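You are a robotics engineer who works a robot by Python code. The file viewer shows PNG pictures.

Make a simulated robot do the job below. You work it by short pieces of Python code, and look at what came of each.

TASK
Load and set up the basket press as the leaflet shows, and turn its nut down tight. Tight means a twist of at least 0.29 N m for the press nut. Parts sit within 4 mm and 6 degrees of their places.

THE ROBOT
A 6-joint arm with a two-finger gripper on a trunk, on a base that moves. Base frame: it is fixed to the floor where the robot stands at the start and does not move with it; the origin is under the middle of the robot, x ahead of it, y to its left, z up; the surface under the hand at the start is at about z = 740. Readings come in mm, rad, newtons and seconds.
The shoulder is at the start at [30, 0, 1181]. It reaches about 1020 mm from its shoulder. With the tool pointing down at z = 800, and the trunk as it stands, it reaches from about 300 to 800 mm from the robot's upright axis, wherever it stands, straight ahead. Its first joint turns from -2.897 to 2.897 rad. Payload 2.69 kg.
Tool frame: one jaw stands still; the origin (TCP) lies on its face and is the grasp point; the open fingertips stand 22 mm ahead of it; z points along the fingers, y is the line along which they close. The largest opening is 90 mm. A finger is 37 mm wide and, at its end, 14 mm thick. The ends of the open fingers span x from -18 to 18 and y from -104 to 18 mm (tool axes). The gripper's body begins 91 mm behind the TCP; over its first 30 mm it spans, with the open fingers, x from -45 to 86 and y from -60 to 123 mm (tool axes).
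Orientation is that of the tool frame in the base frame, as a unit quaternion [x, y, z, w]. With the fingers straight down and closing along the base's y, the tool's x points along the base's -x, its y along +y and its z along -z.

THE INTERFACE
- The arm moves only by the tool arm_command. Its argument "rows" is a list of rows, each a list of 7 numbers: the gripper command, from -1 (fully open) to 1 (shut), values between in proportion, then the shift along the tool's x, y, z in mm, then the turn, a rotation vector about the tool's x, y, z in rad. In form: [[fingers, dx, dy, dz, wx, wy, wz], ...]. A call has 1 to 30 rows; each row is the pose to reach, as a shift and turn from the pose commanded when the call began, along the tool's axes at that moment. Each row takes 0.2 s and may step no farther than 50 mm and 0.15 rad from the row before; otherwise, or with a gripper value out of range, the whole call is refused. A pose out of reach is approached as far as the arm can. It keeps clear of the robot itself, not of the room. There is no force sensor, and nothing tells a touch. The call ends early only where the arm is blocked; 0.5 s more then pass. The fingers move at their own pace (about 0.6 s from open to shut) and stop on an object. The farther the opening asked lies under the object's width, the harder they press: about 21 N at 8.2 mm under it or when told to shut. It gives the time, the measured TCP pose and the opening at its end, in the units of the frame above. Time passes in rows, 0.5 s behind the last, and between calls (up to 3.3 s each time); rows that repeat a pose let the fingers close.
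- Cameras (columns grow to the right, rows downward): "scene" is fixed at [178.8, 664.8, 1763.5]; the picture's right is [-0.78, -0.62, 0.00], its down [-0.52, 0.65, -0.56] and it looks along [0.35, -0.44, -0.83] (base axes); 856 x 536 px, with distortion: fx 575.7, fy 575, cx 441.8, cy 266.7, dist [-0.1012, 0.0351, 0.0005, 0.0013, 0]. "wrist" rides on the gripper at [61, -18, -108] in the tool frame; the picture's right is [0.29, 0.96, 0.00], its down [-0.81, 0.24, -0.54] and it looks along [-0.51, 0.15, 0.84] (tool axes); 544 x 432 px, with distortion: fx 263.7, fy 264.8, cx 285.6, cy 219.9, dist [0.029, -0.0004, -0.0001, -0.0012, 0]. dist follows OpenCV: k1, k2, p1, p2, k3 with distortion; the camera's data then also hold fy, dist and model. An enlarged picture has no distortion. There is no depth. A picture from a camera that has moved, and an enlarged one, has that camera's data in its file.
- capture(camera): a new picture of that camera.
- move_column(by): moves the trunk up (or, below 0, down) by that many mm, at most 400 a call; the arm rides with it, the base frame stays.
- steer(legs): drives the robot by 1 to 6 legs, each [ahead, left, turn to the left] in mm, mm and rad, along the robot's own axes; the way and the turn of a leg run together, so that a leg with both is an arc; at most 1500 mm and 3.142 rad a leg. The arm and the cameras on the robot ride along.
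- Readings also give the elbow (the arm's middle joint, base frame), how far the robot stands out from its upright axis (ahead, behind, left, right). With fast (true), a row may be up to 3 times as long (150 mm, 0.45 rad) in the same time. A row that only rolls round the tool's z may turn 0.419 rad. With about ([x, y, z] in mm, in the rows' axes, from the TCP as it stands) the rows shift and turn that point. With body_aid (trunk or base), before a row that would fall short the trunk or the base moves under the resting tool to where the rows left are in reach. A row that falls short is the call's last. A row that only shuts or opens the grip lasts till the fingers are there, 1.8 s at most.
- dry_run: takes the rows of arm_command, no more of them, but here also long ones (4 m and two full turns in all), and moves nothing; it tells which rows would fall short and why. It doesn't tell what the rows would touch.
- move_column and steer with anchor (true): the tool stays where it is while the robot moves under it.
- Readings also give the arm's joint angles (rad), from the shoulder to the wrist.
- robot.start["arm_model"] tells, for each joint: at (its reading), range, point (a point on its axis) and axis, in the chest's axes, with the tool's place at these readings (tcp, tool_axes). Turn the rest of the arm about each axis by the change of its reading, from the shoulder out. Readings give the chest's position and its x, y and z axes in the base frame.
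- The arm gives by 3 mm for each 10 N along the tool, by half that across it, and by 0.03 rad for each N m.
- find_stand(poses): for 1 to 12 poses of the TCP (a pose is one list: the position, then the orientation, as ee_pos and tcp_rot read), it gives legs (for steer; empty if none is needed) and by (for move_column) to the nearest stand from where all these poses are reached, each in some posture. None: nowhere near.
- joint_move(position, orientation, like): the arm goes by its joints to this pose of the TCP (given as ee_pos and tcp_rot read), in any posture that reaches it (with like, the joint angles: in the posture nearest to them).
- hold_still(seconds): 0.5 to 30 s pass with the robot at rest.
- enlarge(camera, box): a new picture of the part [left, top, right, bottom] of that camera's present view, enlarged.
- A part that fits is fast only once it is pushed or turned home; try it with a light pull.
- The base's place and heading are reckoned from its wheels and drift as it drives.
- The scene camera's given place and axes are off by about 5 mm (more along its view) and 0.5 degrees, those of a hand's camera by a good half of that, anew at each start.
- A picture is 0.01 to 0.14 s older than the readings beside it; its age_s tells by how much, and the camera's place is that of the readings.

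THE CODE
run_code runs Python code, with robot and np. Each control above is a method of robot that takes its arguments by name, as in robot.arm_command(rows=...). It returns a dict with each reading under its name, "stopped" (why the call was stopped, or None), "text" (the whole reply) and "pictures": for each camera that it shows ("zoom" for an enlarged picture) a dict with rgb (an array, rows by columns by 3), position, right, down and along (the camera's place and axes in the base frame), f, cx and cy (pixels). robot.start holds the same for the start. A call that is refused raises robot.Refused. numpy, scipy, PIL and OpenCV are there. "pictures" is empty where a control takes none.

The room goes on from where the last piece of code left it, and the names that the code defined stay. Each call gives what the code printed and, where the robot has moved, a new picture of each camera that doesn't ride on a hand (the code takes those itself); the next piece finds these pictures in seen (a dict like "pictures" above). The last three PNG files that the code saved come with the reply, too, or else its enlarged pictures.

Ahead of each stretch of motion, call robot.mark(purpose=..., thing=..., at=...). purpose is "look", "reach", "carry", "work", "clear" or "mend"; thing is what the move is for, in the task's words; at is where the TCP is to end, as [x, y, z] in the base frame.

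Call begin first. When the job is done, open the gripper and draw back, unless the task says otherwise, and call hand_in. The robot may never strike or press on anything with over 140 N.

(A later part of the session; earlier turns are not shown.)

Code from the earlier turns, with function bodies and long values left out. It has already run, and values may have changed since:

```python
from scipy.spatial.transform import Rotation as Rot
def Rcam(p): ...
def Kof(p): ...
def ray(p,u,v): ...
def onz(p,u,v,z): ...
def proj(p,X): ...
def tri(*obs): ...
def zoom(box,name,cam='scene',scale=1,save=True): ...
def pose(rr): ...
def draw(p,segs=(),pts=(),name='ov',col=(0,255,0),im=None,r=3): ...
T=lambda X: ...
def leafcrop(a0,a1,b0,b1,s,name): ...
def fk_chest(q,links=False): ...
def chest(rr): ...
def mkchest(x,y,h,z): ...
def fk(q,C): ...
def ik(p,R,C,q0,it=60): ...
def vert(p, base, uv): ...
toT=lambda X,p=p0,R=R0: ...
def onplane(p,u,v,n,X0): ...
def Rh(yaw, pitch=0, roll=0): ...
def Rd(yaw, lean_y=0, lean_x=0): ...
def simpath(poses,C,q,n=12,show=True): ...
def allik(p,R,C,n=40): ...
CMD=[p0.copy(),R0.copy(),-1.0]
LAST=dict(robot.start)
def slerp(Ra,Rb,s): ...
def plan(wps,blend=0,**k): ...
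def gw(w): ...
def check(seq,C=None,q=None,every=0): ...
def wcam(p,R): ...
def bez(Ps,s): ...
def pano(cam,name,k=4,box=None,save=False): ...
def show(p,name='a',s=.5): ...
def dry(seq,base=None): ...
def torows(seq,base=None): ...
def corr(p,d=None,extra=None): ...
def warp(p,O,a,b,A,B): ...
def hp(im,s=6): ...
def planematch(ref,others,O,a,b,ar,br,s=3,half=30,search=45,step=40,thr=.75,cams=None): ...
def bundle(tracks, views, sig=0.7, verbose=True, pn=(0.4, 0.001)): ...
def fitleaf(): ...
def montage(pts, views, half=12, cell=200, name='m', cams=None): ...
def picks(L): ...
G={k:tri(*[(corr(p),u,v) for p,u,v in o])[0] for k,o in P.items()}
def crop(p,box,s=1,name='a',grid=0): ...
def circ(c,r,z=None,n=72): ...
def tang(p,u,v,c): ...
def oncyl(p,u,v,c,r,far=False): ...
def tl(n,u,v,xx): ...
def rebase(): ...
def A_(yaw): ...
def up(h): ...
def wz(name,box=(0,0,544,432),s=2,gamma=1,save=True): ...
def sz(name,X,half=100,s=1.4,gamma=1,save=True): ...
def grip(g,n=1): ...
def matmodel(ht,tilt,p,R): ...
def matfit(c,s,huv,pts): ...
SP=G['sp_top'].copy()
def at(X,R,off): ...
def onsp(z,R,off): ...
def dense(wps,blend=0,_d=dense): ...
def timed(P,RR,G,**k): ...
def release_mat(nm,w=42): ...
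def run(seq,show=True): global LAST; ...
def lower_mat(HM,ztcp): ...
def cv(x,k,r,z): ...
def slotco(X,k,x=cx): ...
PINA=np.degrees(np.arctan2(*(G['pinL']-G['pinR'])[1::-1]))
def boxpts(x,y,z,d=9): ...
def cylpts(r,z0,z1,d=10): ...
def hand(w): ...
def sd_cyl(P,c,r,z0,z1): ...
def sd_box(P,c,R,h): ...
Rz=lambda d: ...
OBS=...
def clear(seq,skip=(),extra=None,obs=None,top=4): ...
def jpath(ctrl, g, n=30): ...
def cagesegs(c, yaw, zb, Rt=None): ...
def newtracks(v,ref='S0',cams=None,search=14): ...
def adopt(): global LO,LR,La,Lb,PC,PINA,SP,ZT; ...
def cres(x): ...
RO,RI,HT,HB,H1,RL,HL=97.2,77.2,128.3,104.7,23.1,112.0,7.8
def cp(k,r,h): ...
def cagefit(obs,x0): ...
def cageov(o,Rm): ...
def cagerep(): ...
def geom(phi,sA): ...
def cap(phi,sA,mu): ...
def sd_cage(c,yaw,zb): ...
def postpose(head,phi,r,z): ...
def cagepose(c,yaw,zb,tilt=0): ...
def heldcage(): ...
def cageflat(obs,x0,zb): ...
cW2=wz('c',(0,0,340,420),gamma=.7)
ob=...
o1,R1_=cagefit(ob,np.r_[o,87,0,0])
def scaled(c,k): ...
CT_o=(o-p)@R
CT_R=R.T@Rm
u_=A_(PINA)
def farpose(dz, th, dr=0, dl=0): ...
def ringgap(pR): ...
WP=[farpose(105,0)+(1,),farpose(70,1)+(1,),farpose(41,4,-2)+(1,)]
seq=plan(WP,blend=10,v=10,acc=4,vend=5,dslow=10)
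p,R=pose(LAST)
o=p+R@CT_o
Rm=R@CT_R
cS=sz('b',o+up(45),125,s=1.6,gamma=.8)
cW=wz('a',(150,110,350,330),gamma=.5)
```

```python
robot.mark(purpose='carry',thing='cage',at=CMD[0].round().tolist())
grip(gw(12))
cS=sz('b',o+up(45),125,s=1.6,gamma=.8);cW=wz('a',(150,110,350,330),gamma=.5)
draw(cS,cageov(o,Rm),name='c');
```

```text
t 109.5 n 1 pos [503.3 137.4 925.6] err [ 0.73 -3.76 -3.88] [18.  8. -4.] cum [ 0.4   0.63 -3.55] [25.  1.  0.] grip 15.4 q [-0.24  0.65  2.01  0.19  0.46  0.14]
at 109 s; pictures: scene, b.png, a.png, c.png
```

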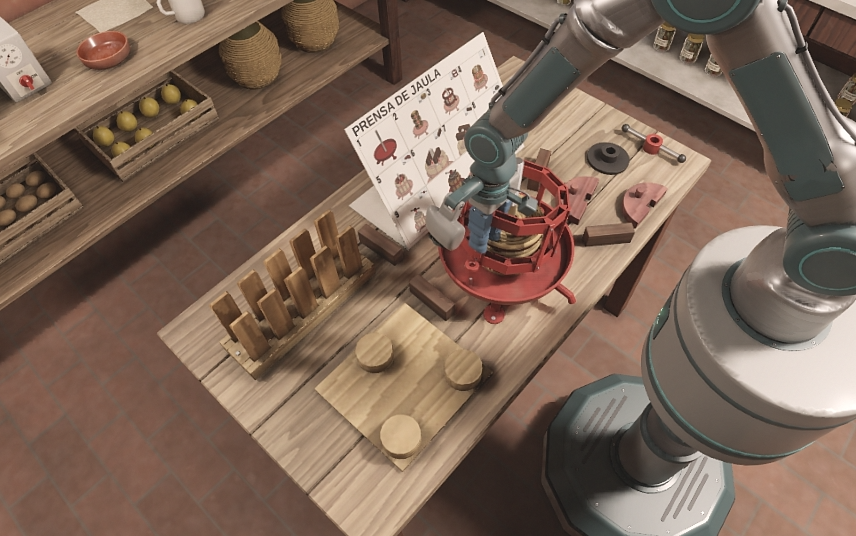

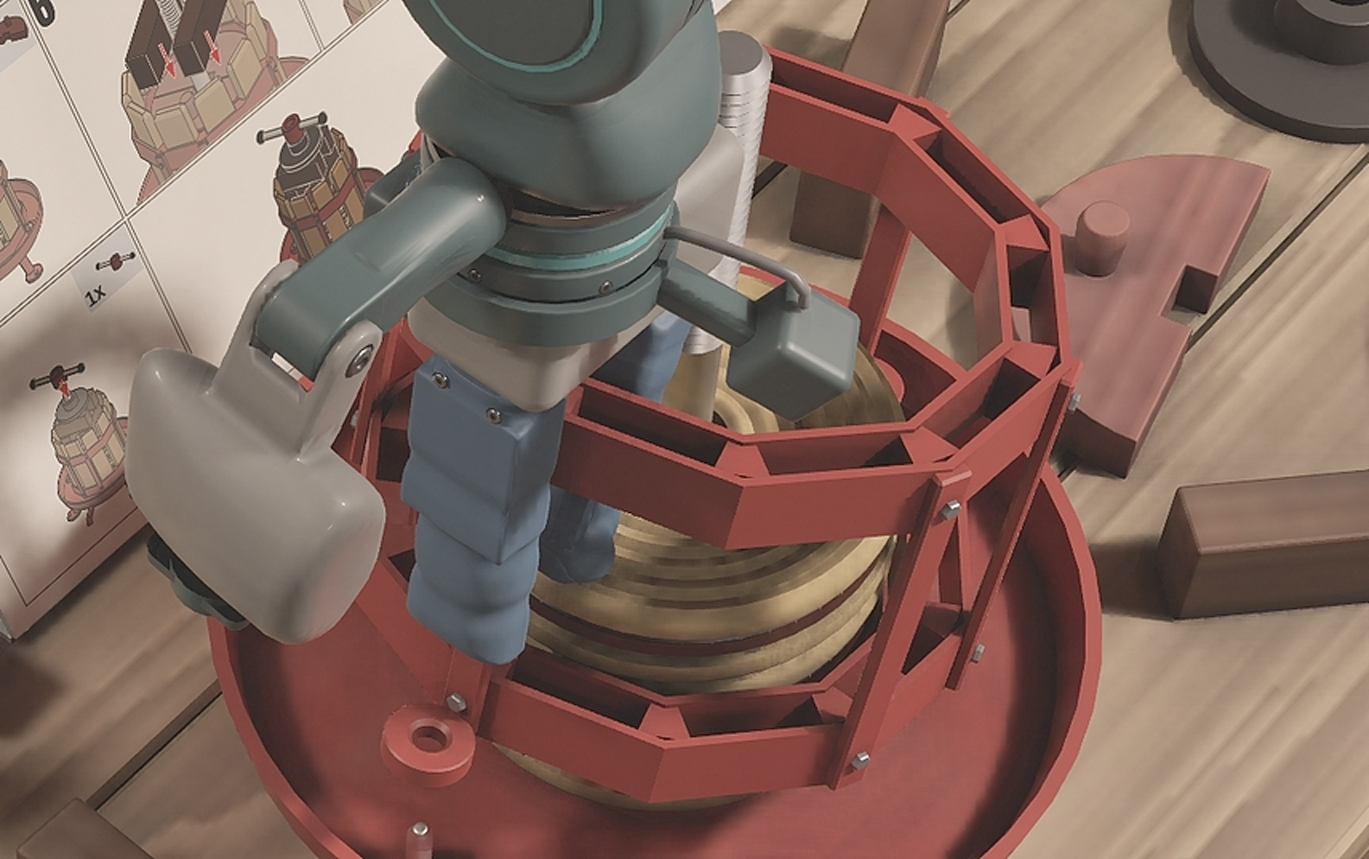

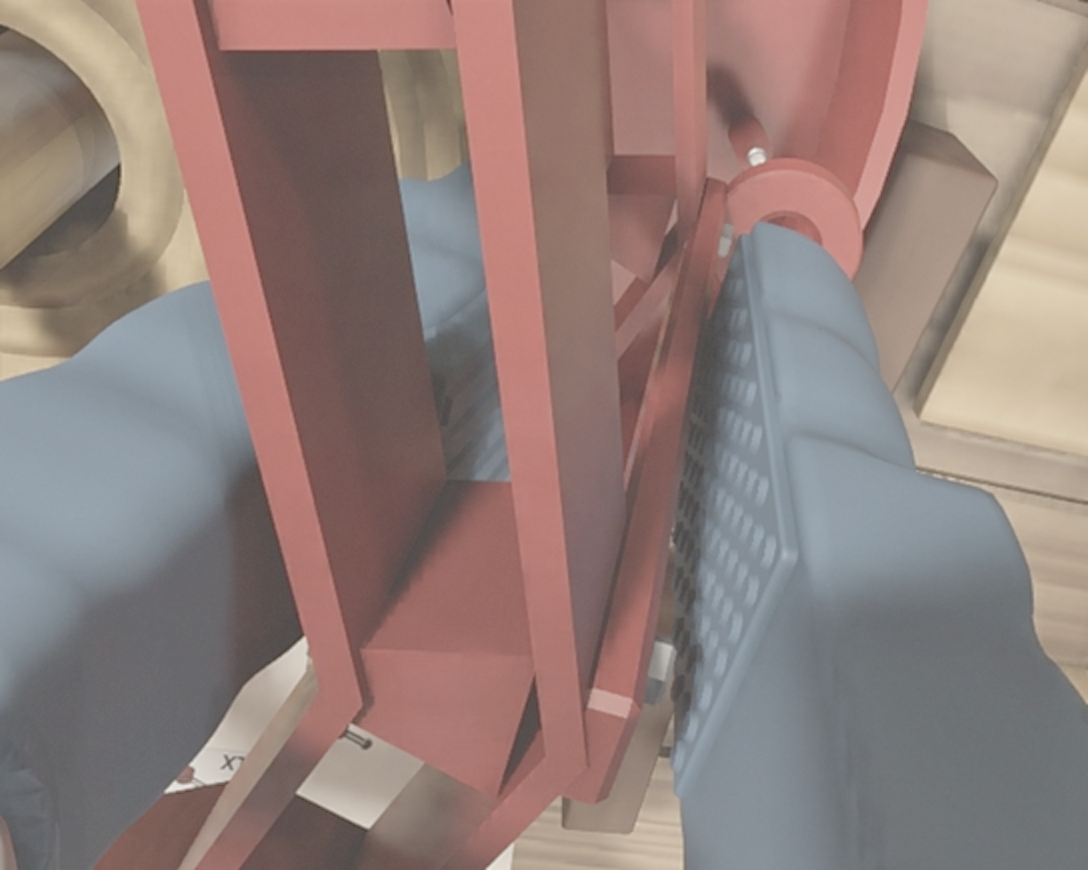

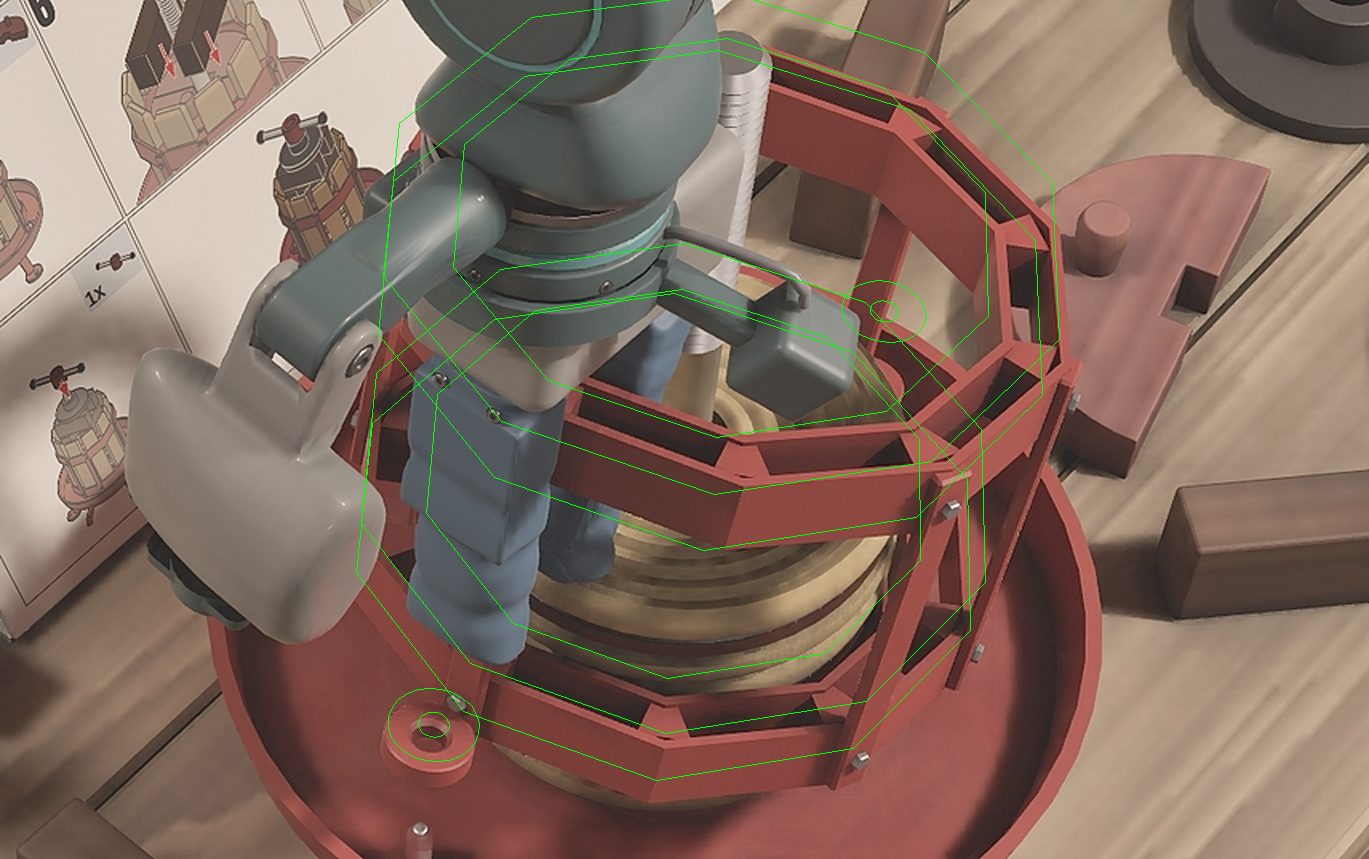

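```python
ob=[(cS,(0,RL,HL),(430,736)),(cS,(9,RO,HT),(742,489)),(cS,(9,RO,HB),(724,549)),(cS,(9,RO,H1),(663,749)),(cS,(9,RO,0),(650,802)),(cS,(9,RI,HT),(745,436)),(cS,(9,RI,H1),(669,697)),(cS,(6,RO,HT),(1057,224)),(cS,(6,RI,HT),(995,230)),(cS,(6,RI,HB),(974,287)),(cS,(5,RI,HT),(890,132)),(cS,(5,RI,HB),(875,193)),(cS,(7,RI,HT),(1003,346)),(cS,(8,RI,HT),(910,425))]
o1,R1_=cagefit(ob,np.r_[o,87,-8,0])
o,Rm=cagefit(ob+[(scaled(cW,.4),(0,RL,HL),(789*.4,238*.4)),(scaled(cW,.4),(0,RI,HT),(325*.4,712*.4))],np.r_[o,87,-8,0])
for oo,RR in((o1,R1_),(o,Rm)):print('far lug',oo+RR@cp(5,RL,0),'near',oo+RR@cp(0,RL,0))
print(G['pinR'],G['pinL']);p,R=pose(LAST);print('rail in tool',(o+Rm@cp(0,71.35,HB)-p)@R,(o+Rm@cp(0,71.35,HT)-p)@R,'palm',OBS['spindle'](hand(15)['palm']@R.T+p).min())
sz('a',G['pinR']+up(5),28,gamma=.6);print(LAST['chest axes'][2])
```

```text
cage [497.76  51.14 838.09  87.01 -10.02  -0.12] res 4.3
cage [497.24  51.97 838.92  86.9  -10.27   0.08] res 5.1
far lug [492.   -59.   818.59] near [503.51 161.28 857.58]
far lug [491.28 -58.07 818.95] near [503.2  162.02 858.88]
[491.02 -62.42 817.16] [503.75 161.39 817.08]
rail in tool [  1.28 -31.48 -31.87] [  1.38 -33.68 -55.36] palm 4.734177955309221
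[0.0038, 0.0005, 1.0]
at 109 s; pictures: a.png
```

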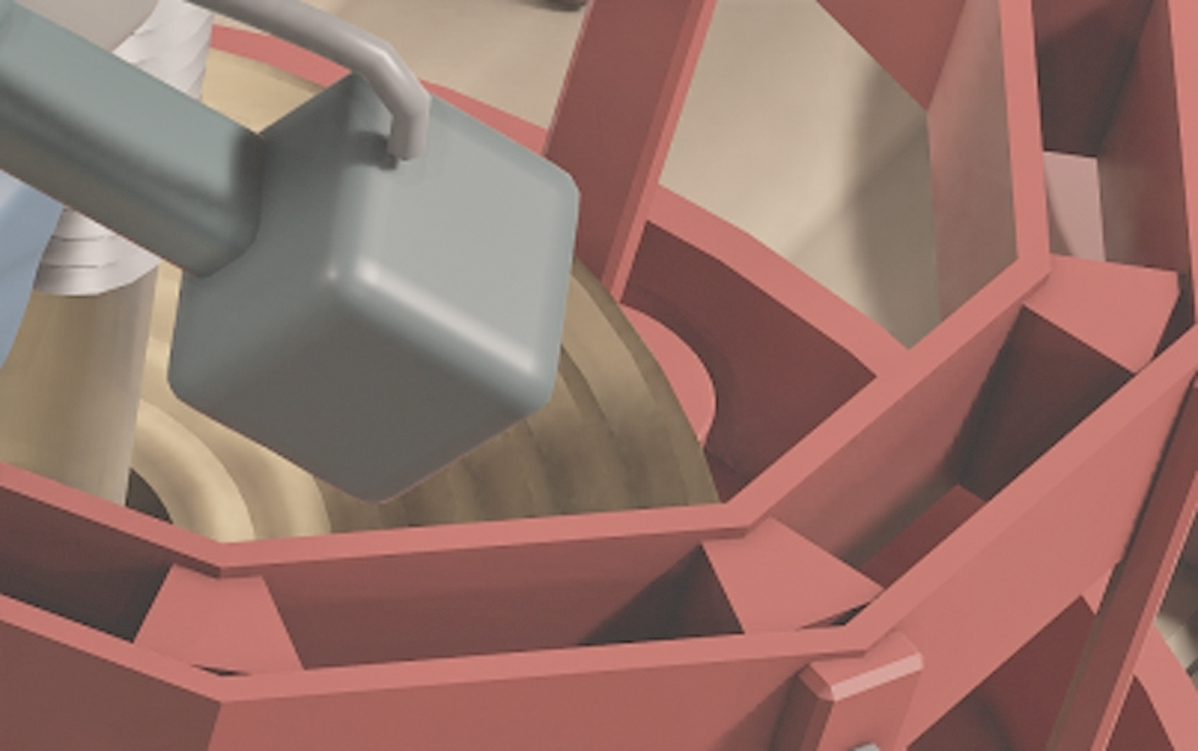

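```python
def rot_about(pR,P,axis,deg):
    Q=Rot.from_rotvec(np.array(axis)*np.radians(deg)).as_matrix();return P+Q@(pR[0]-P),Q@pR[1]
v_=A_(PINA+90)   # turning about +v_ lowers the near side / leans the hand outward
tipP=CMD[0]+CMD[1]@[0,0,21]
p2,R2=rot_about((CMD[0],CMD[1]),tipP,v_,0.8);print(R2[:,2],CMD[1][:,2])
run(plan([(p2-u_*4.6+v_*.4,R2,gw(12))],v=3))
cS=sz('b',[SP[0],SP[1],896],125,s=1.6,gamma=.8);cW=wz('a',(150,110,350,330),gamma=.5)
draw(cS,cageov(o-u_*4,Rm),name='c');print(LAST['chest axes'][2])
```

```text
[ 0.01  0.05 -1.  ] [ 0.01  0.07 -1.  ]
t 110.1 n 2 pos [502.1 133.8 926.1] err [ 0.17 -3.08 -3.4 ] [32.  3. -2.] cum [-0.14  1.31 -3.11] [39. -3.  2.] grip 16.2 q [-0.24  0.65  2.03  0.19  0.45  0.13]
[0.0038, 0.0008, 1.0]
at 110 s; pictures: scene, b.png, a.png, c.png
```

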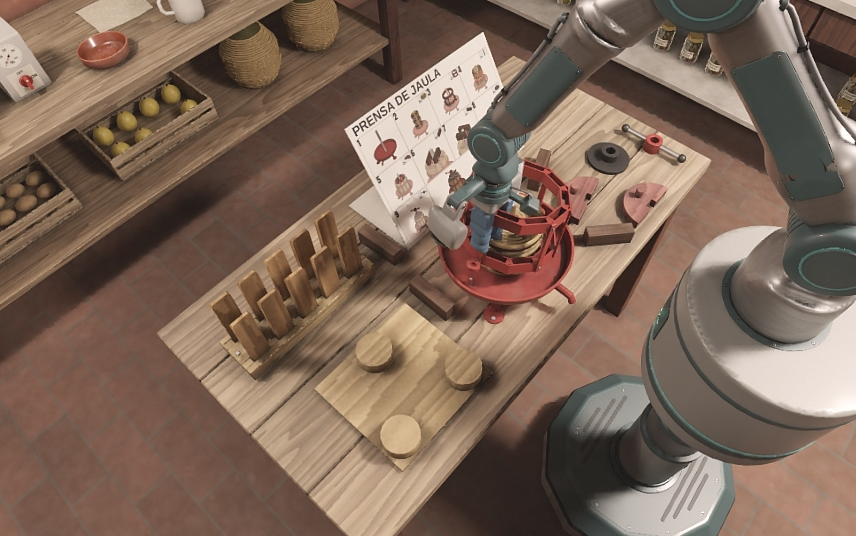

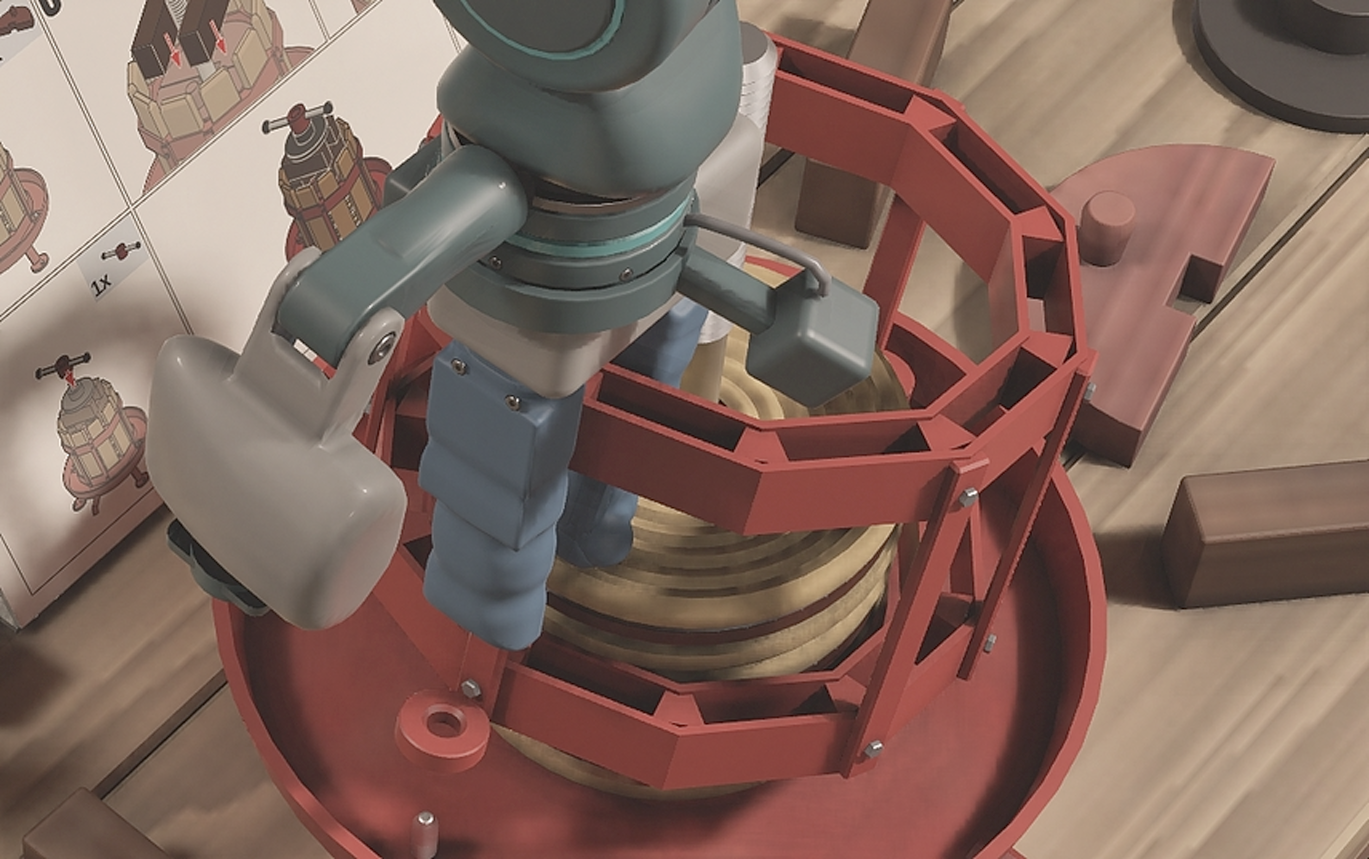

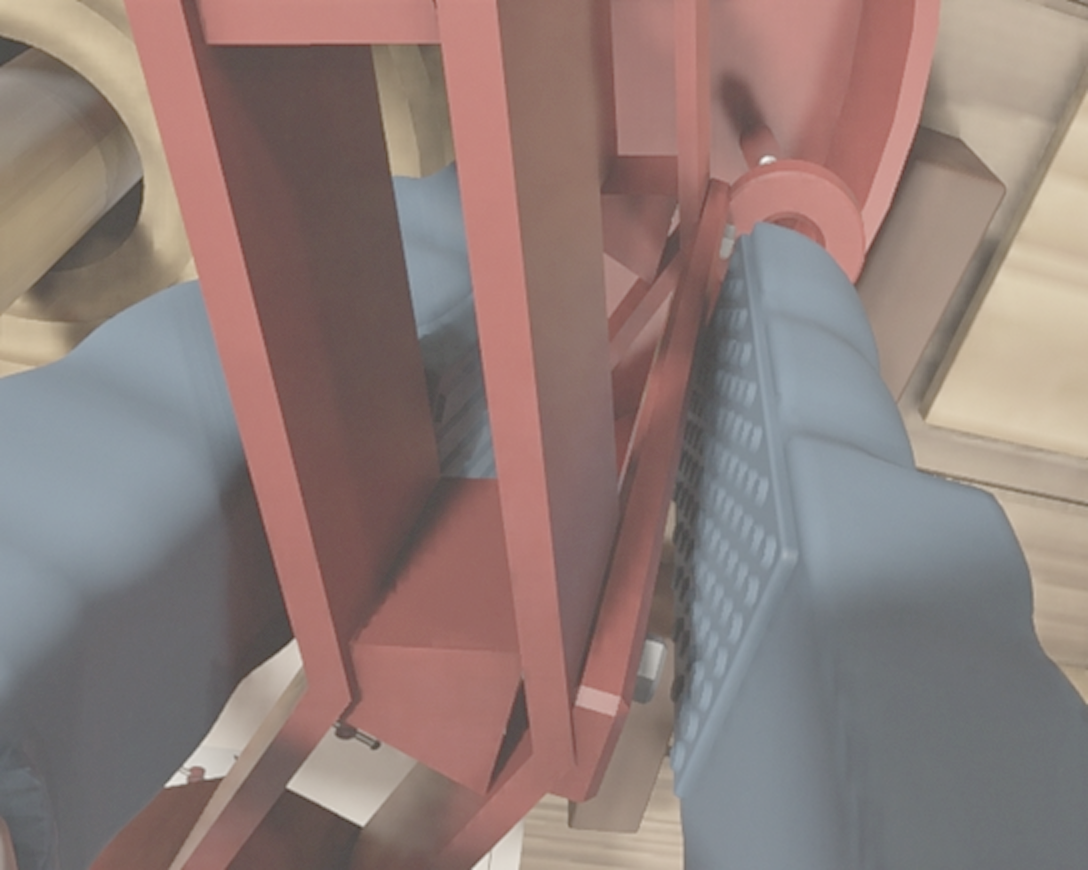

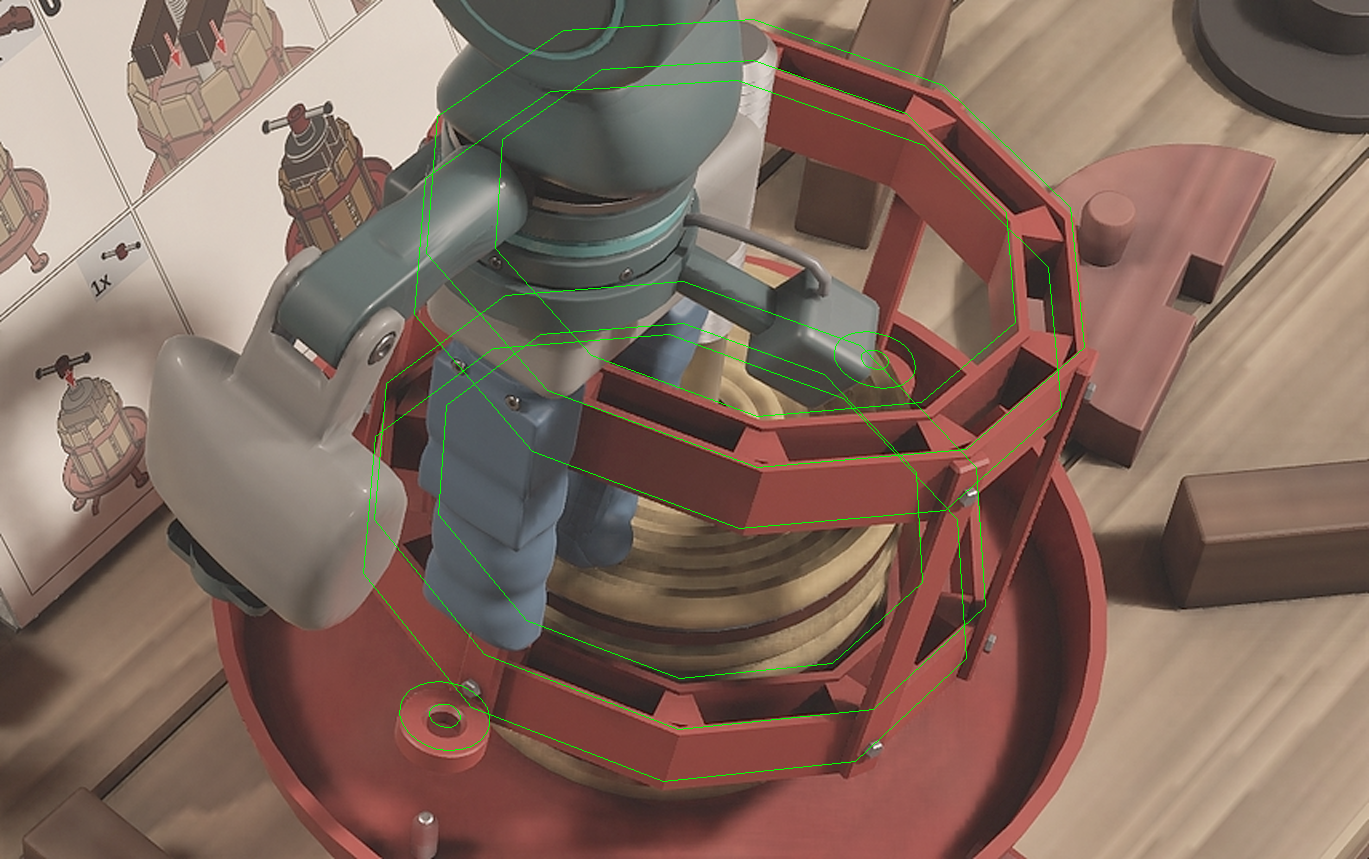

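```python
ob=[(cS,(0,RL,HL),(444,721)),(cS,(9,RO,HT),(763,472)),(cS,(9,RO,HB),(745,533)),(cS,(9,RO,H1),(680,736)),(cS,(9,RO,0),(665,789)),(cS,(9,RI,HT),(765,420)),(cS,(9,RI,H1),(686,684)),(cS,(6,RO,HT),(1073,217)),(cS,(6,RI,HT),(1011,222)),(cS,(6,RI,HB),(989,279)),(cS,(5,RI,HT),(906,124)),(cS,(5,RI,HB),(890,185)),(cS,(7,RI,HT),(1019,335)),(cS,(8,RI,HT),(928,411))]
o1,R1_=cagefit(ob,np.r_[o,87,-10,0])
o,Rm=cagefit(ob+[(scaled(cW,.4),(0,RL,HL),(792*.4,239*.4)),(scaled(cW,.4),(0,RI,HT),(312*.4,706*.4))],np.r_[o,87,-10,0])
for oo,RR in((o1,R1_),(o,Rm)):print('far lug',oo+RR@cp(5,RL,0),'near',oo+RR@cp(0,RL,0))
print(G['pinR'],G['pinL']);p,R=pose(LAST);print('palm',OBS['spindle'](hand(15)['palm']@R.T+p).min())
```

```text
cage [496.26  48.77 836.05  87.06 -11.12  -0.15] res 4.6
cage [495.74  49.56 836.9   86.97 -11.3    0.04] res 5.1
far lug [490.62 -60.98 814.46] near [501.89 158.52 857.65]
far lug [489.93 -60.11 814.95] near [501.56 159.23 858.85]
[491.02 -62.42 817.16] [503.75 161.39 817.08]
palm 1.4559224162627888
at 110 s; pictures: none, as the robot has not moved
```

```python
grip(gw(20))
cS=sz('b',[SP[0],SP[1],896],125,s=1.6,gamma=.8);cW=wz('a',(150,110,350,330),gamma=.5)
print(LAST['chest axes'][2])
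```

```text
t 111.4 n 1 pos [502.6 132.9 925.3] err [ 0.67 -3.98 -4.2 ] [12.  9. -0.] cum [ 0.36  0.41 -3.91] [19.  3.  4.] grip 22.9 q [-0.24  0.65  2.02  0.15  0.46  0.16]
[0.0039, 0.0, 1.0]
at 111 s; pictures: scene, b.png, a.png
```

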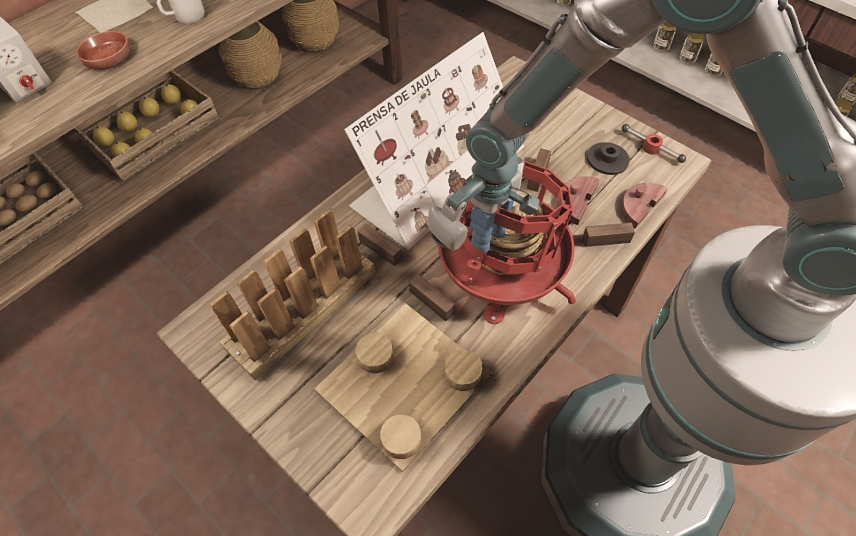

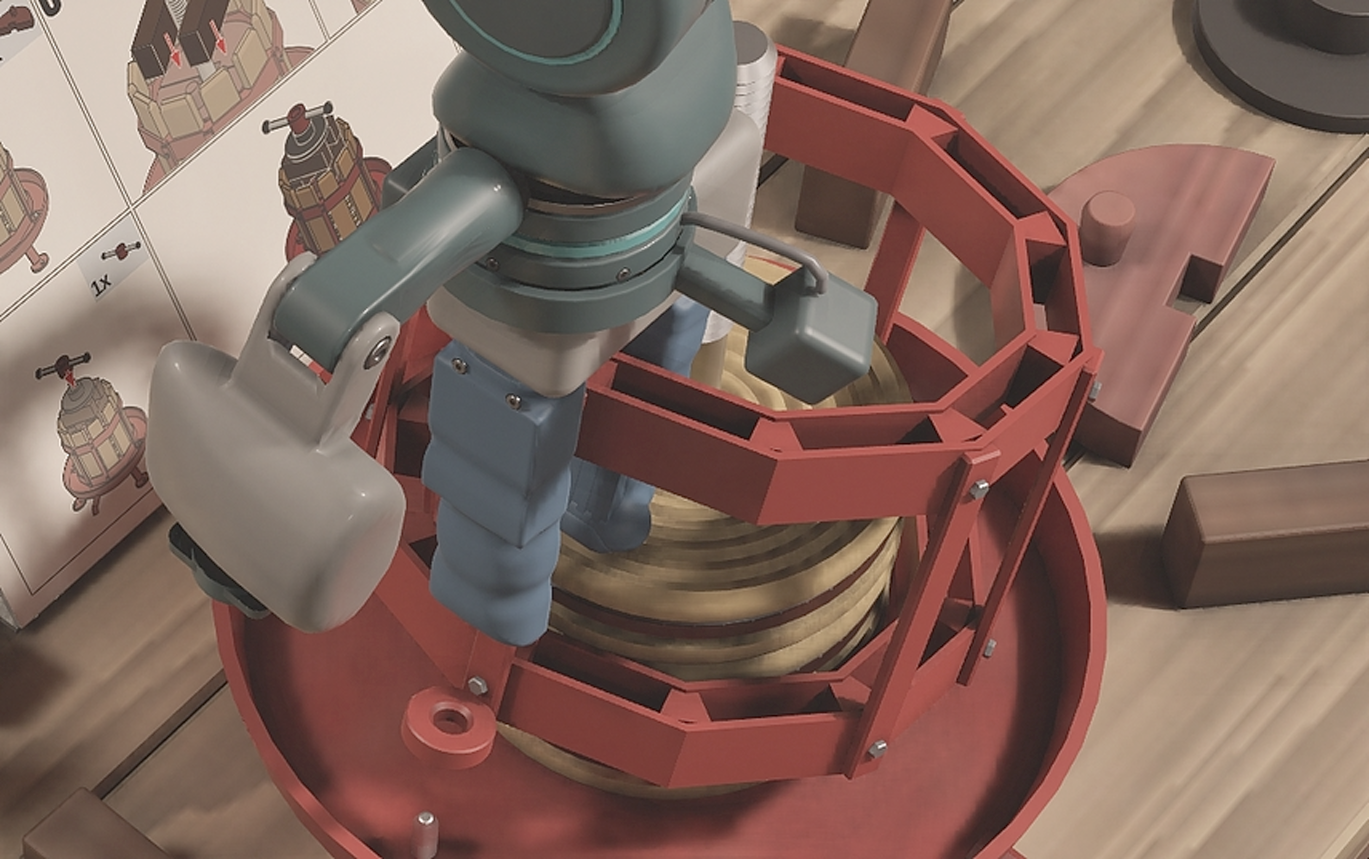

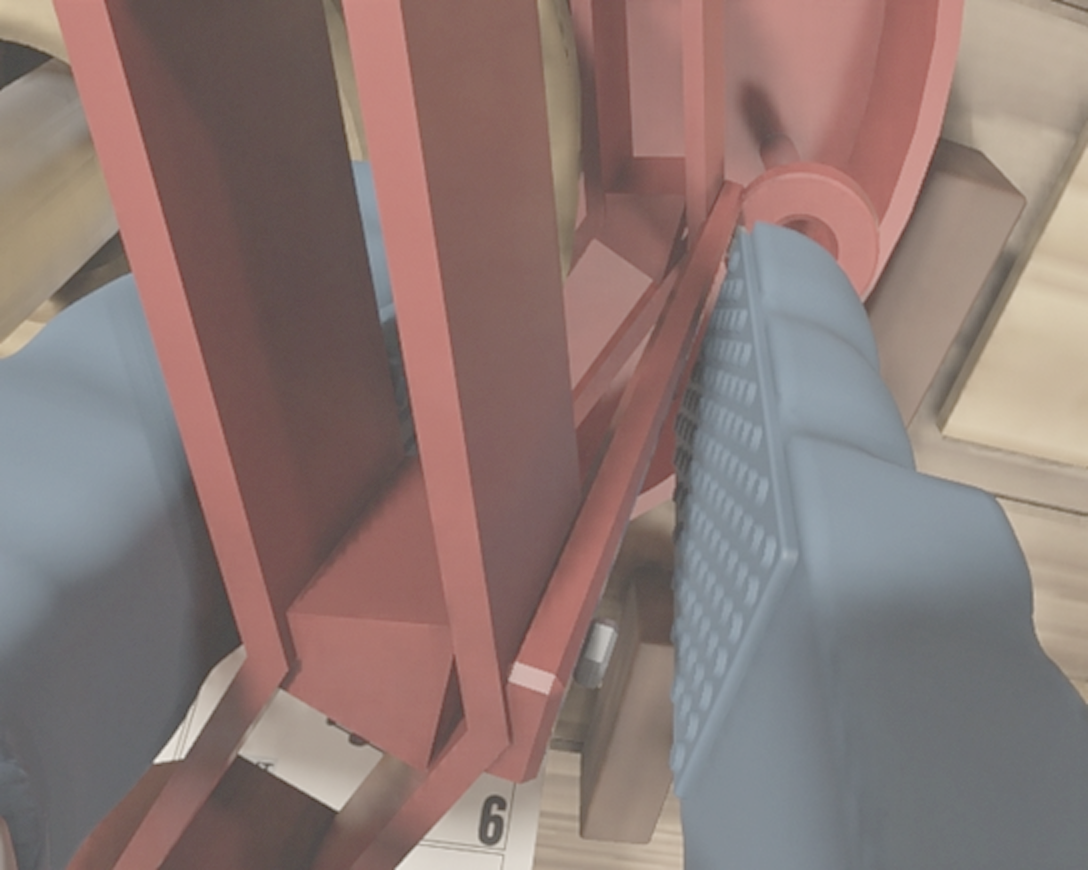

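```python
ob=[(cS,(0,RL,HL),(451,718)),(cS,(9,RO,HT),(778,460)),(cS,(9,RO,HB),(757,524)),(cS,(9,RO,H1),(686,734)),(cS,(9,RO,0),(670,787)),(cS,(9,RI,HT),(780,412)),(cS,(9,RI,H1),(691,683)),(cS,(6,RO,HT),(1074,222)),(cS,(6,RI,HT),(1013,226)),(cS,(6,RI,HB),(989,285)),(cS,(5,RI,HT),(907,130)),(cS,(5,RI,HB),(889,193)),(cS,(7,RI,HT),(1025,333)),(cS,(8,RI,HT),(938,404))]
o1,R1_=cagefit(ob,np.r_[o,87,-10,0])
o,Rm=cagefit(ob+[(scaled(cW,.4),(0,RL,HL),(806*.4,242*.4)),(scaled(cW,.4),(0,RI,HT),(250*.4,676*.4))],np.r_[o,87,-10,0])
for oo,RR in((o1,R1_),(o,Rm)):print('far lug',oo+RR@cp(5,RL,0),'near',oo+RR@cp(0,RL,0))
p,R=pose(LAST);print('palm',OBS['spindle'](hand(15)['palm']@R.T+p).min(),'jaw low',(hand(23)['jaw']@R.T+p)[:,2].min(),(hand(40)['jaw']@R.T+p)[:,2].min(),'jaw40-spindle',OBS['spindle'](hand(40)['jaw']@R.T+p).min())
print('rail in tool',(o+Rm@cp(0,71.35,HB)-p)@R,(o+Rm@cp(0,71.35,HT)-p)@R)
```

```text
cage [496.51  48.71 832.43  87.77 -13.52  -0.1 ] res 4.4
cage [496.06  49.49 833.38  87.63 -13.73   0.08] res 6.1
far lug [492.28 -60.11 806.24] near [500.74 157.52 858.62]
far lug [491.56 -59.21 806.79] near [500.55 158.2  859.97]
palm 2.6190344969345514 jaw low 895.6091871811389 896.1079671747867 jaw40-spindle 0.3250937338161588
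rail in tool [  2.59 -37.34 -29.22] [  2.65 -41.43 -52.47]
at 111 s; pictures: none, as the robot has not moved
```

```python
run(plan([(CMD[0]-v_*2.4,CMD[1],gw(20))],v=3))
grip(gw(38))
cS=sz('b',[SP[0],SP[1],870],125,s=1.6,gamma=.8);cW=wz('a',(200,80,380,230),gamma=.6)
print(LAST['chest axes'][2])
```

```text
t 111.9 n 1 pos [502.4 133.6 924.2] err [-1.92 -3.15 -5.3 ] [14. 11. -4.] cum [-2.24  1.25 -4.99] [21.  5.  0.] grip 22.0 q [-0.24  0.65  2.01  0.15  0.47  0.17]
t 112.7 n 1 pos [503.9 135.2 927. ] err [-0.42 -1.55 -2.5 ] [10.  6. -6.] cum [-0.74  2.85 -2.19] [17. -1. -2.] grip 37.1 q [-0.25  0.65  2.01  0.14  0.47  0.19]
[0.0035, 0.0009, 1.0]
at 113 s; pictures: scene, b.png, a.png
```

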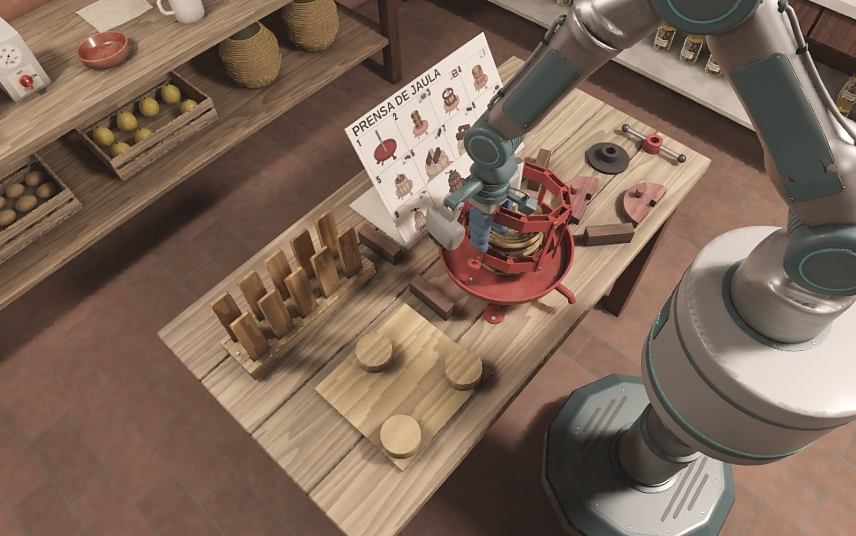

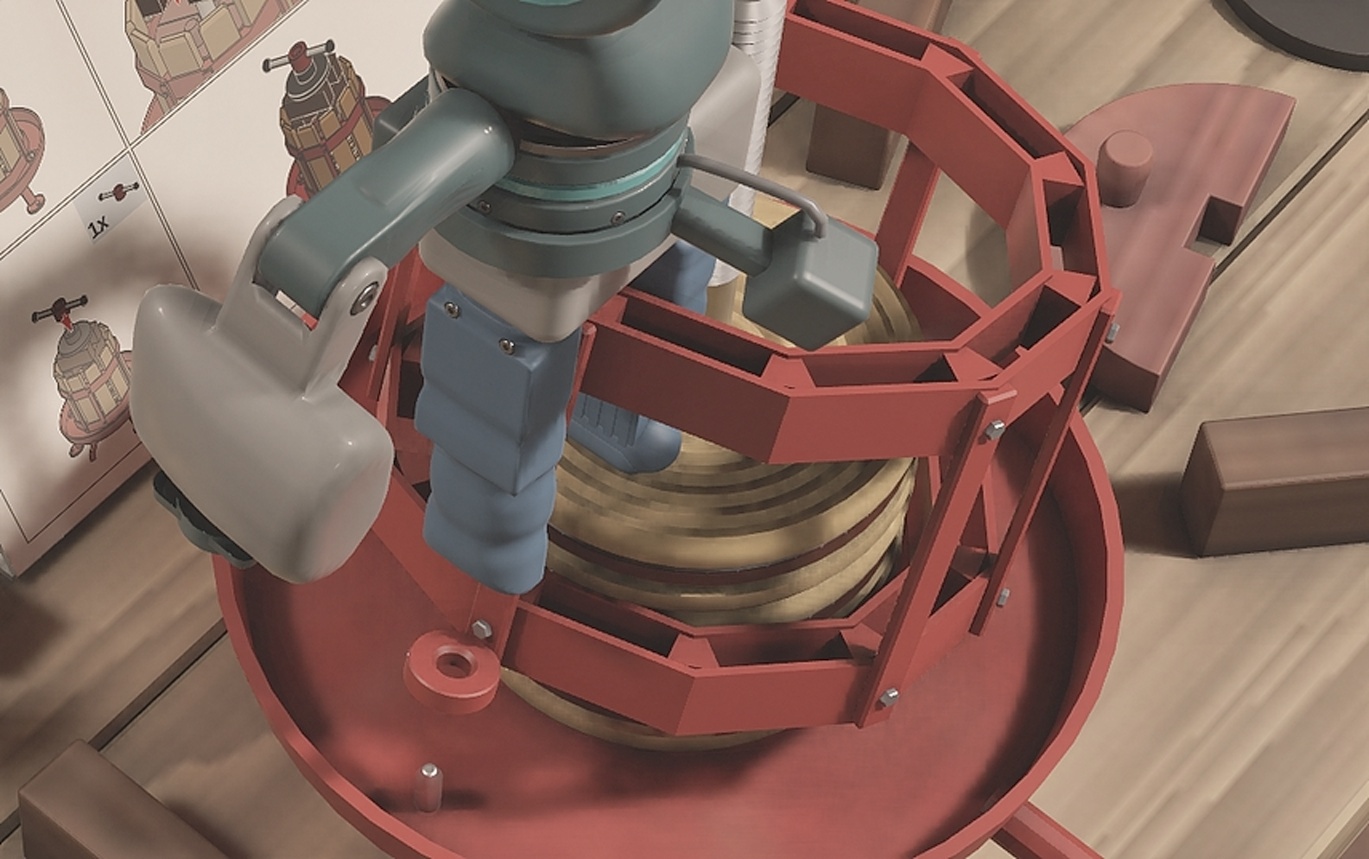

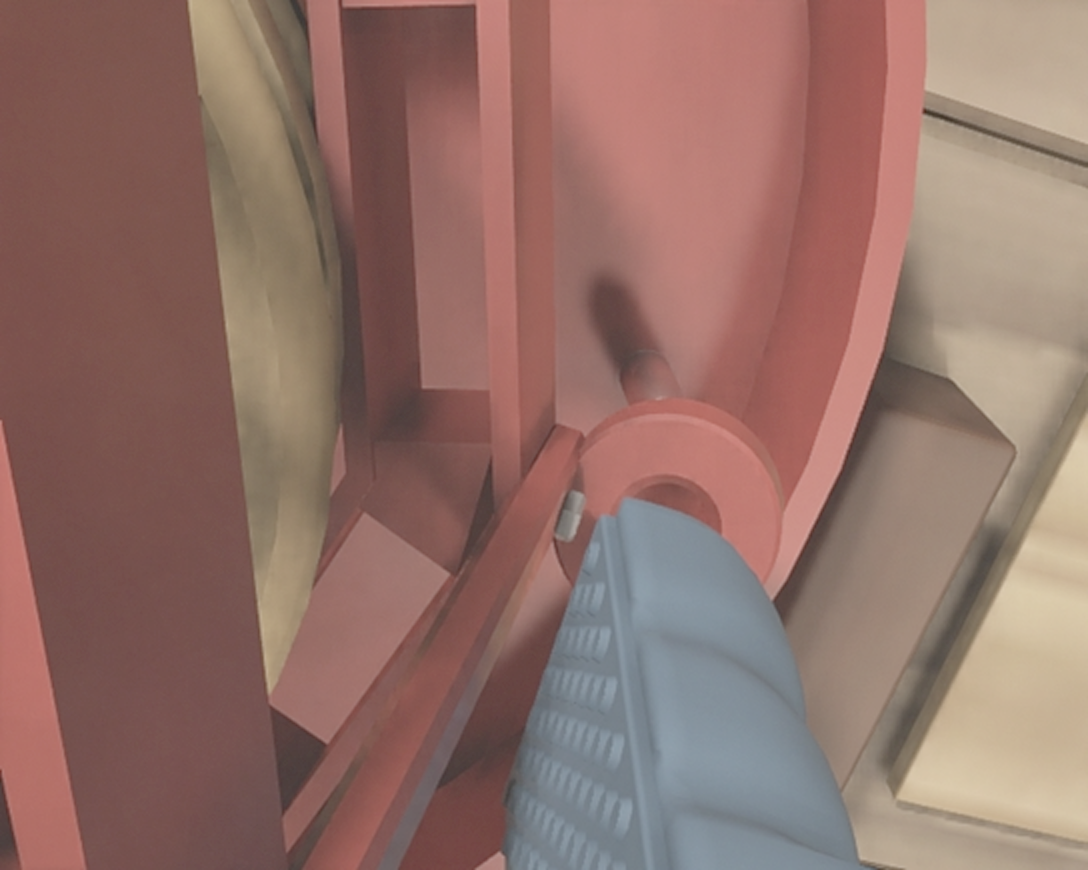

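```python
cW=wz('a',(0,0,400,400),gamma=.55)
ob=[(cS,(0,RL,HL),(455,661)),(cS,(9,RO,HT),(789,398)),(cS,(9,RO,HB),(768,463)),(cS,(9,RO,H1),(695,679)),(cS,(9,RO,0),(678,734)),(cS,(9,RI,HT),(791,349)),(cS,(6,RO,HT),(1094,163)),(cS,(6,RI,HT),(1030,167)),(cS,(6,RI,HB),(1006,228)),(cS,(5,RI,HT),(922,70)),(cS,(5,RI,HB),(905,134)),(cS,(7,RI,HT),(1043,274)),(cS,(8,RI,HT),(954,342))]
o,Rm=cagefit(ob,np.r_[o,87,-10,0]);print('far lug',o+Rm@cp(5,RL,0),'near',o+Rm@cp(0,RL,0))
p,R=pose(LAST);print('rail in tool',(o+Rm@cp(0,71.35,HB)-p)@R,(o+Rm@cp(0,71.35,HT)-p)@R,'post',(o+Rm@cp(0,100,50)-p)@R)
```

```text
cage [496.9   48.   831.62  87.26 -14.32   0.15] res 4.5
far lug [491.71 -60.4  803.93] near [502.1  156.4  859.32]
rail in tool [  2.01 -42.62 -26.48] [  1.96 -46.98 -49.68] post [ 2.55 -4.36 21.98]
at 113 s; pictures: a.png
```

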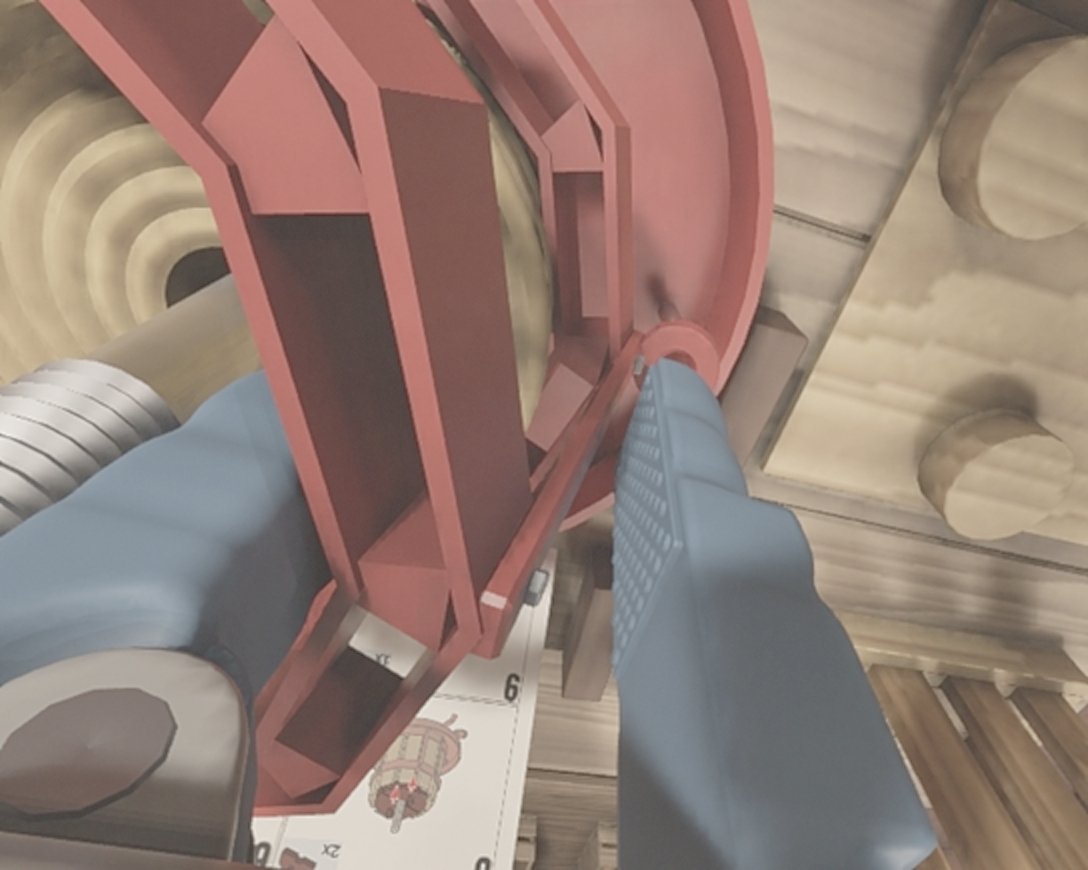

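```python
grip(gw(46))
print(LAST['chest axes'][2])
run(plan([(CMD[0]+u_*4-v_*.5,CMD[1],gw(46))],v=1.5))
cS=sz('b',[SP[0],SP[1]+30,850],115,s=1.6,gamma=.8);cW=wz('a',(200,80,380,230),gamma=.6)
print(LAST['chest axes'][2])
```

```text
t 113.4 n 1 pos [504.5 138.2 929.4] err [ 0.18  1.45 -0.1 ] [-2.  8. -6.] cum [-0.14  5.85  0.21] [ 5.  2. -2.] grip 46.7 q [-0.26  0.65  2.    0.12  0.48  0.21]
[0.0033, 0.0019, 1.0]
t 114.2 n 3 pos [506.3 139.9 927.7] err [ 1.25 -0.81 -1.8 ] [-0. 10. -6.] cum [ 0.92  3.59 -1.46] [ 7.  4. -2.] grip 46.7 q [-0.26  0.65  2.    0.11  0.48  0.22]
[0.0033, 0.0016, 1.0]
at 114 s; pictures: scene, b.png, a.png
```

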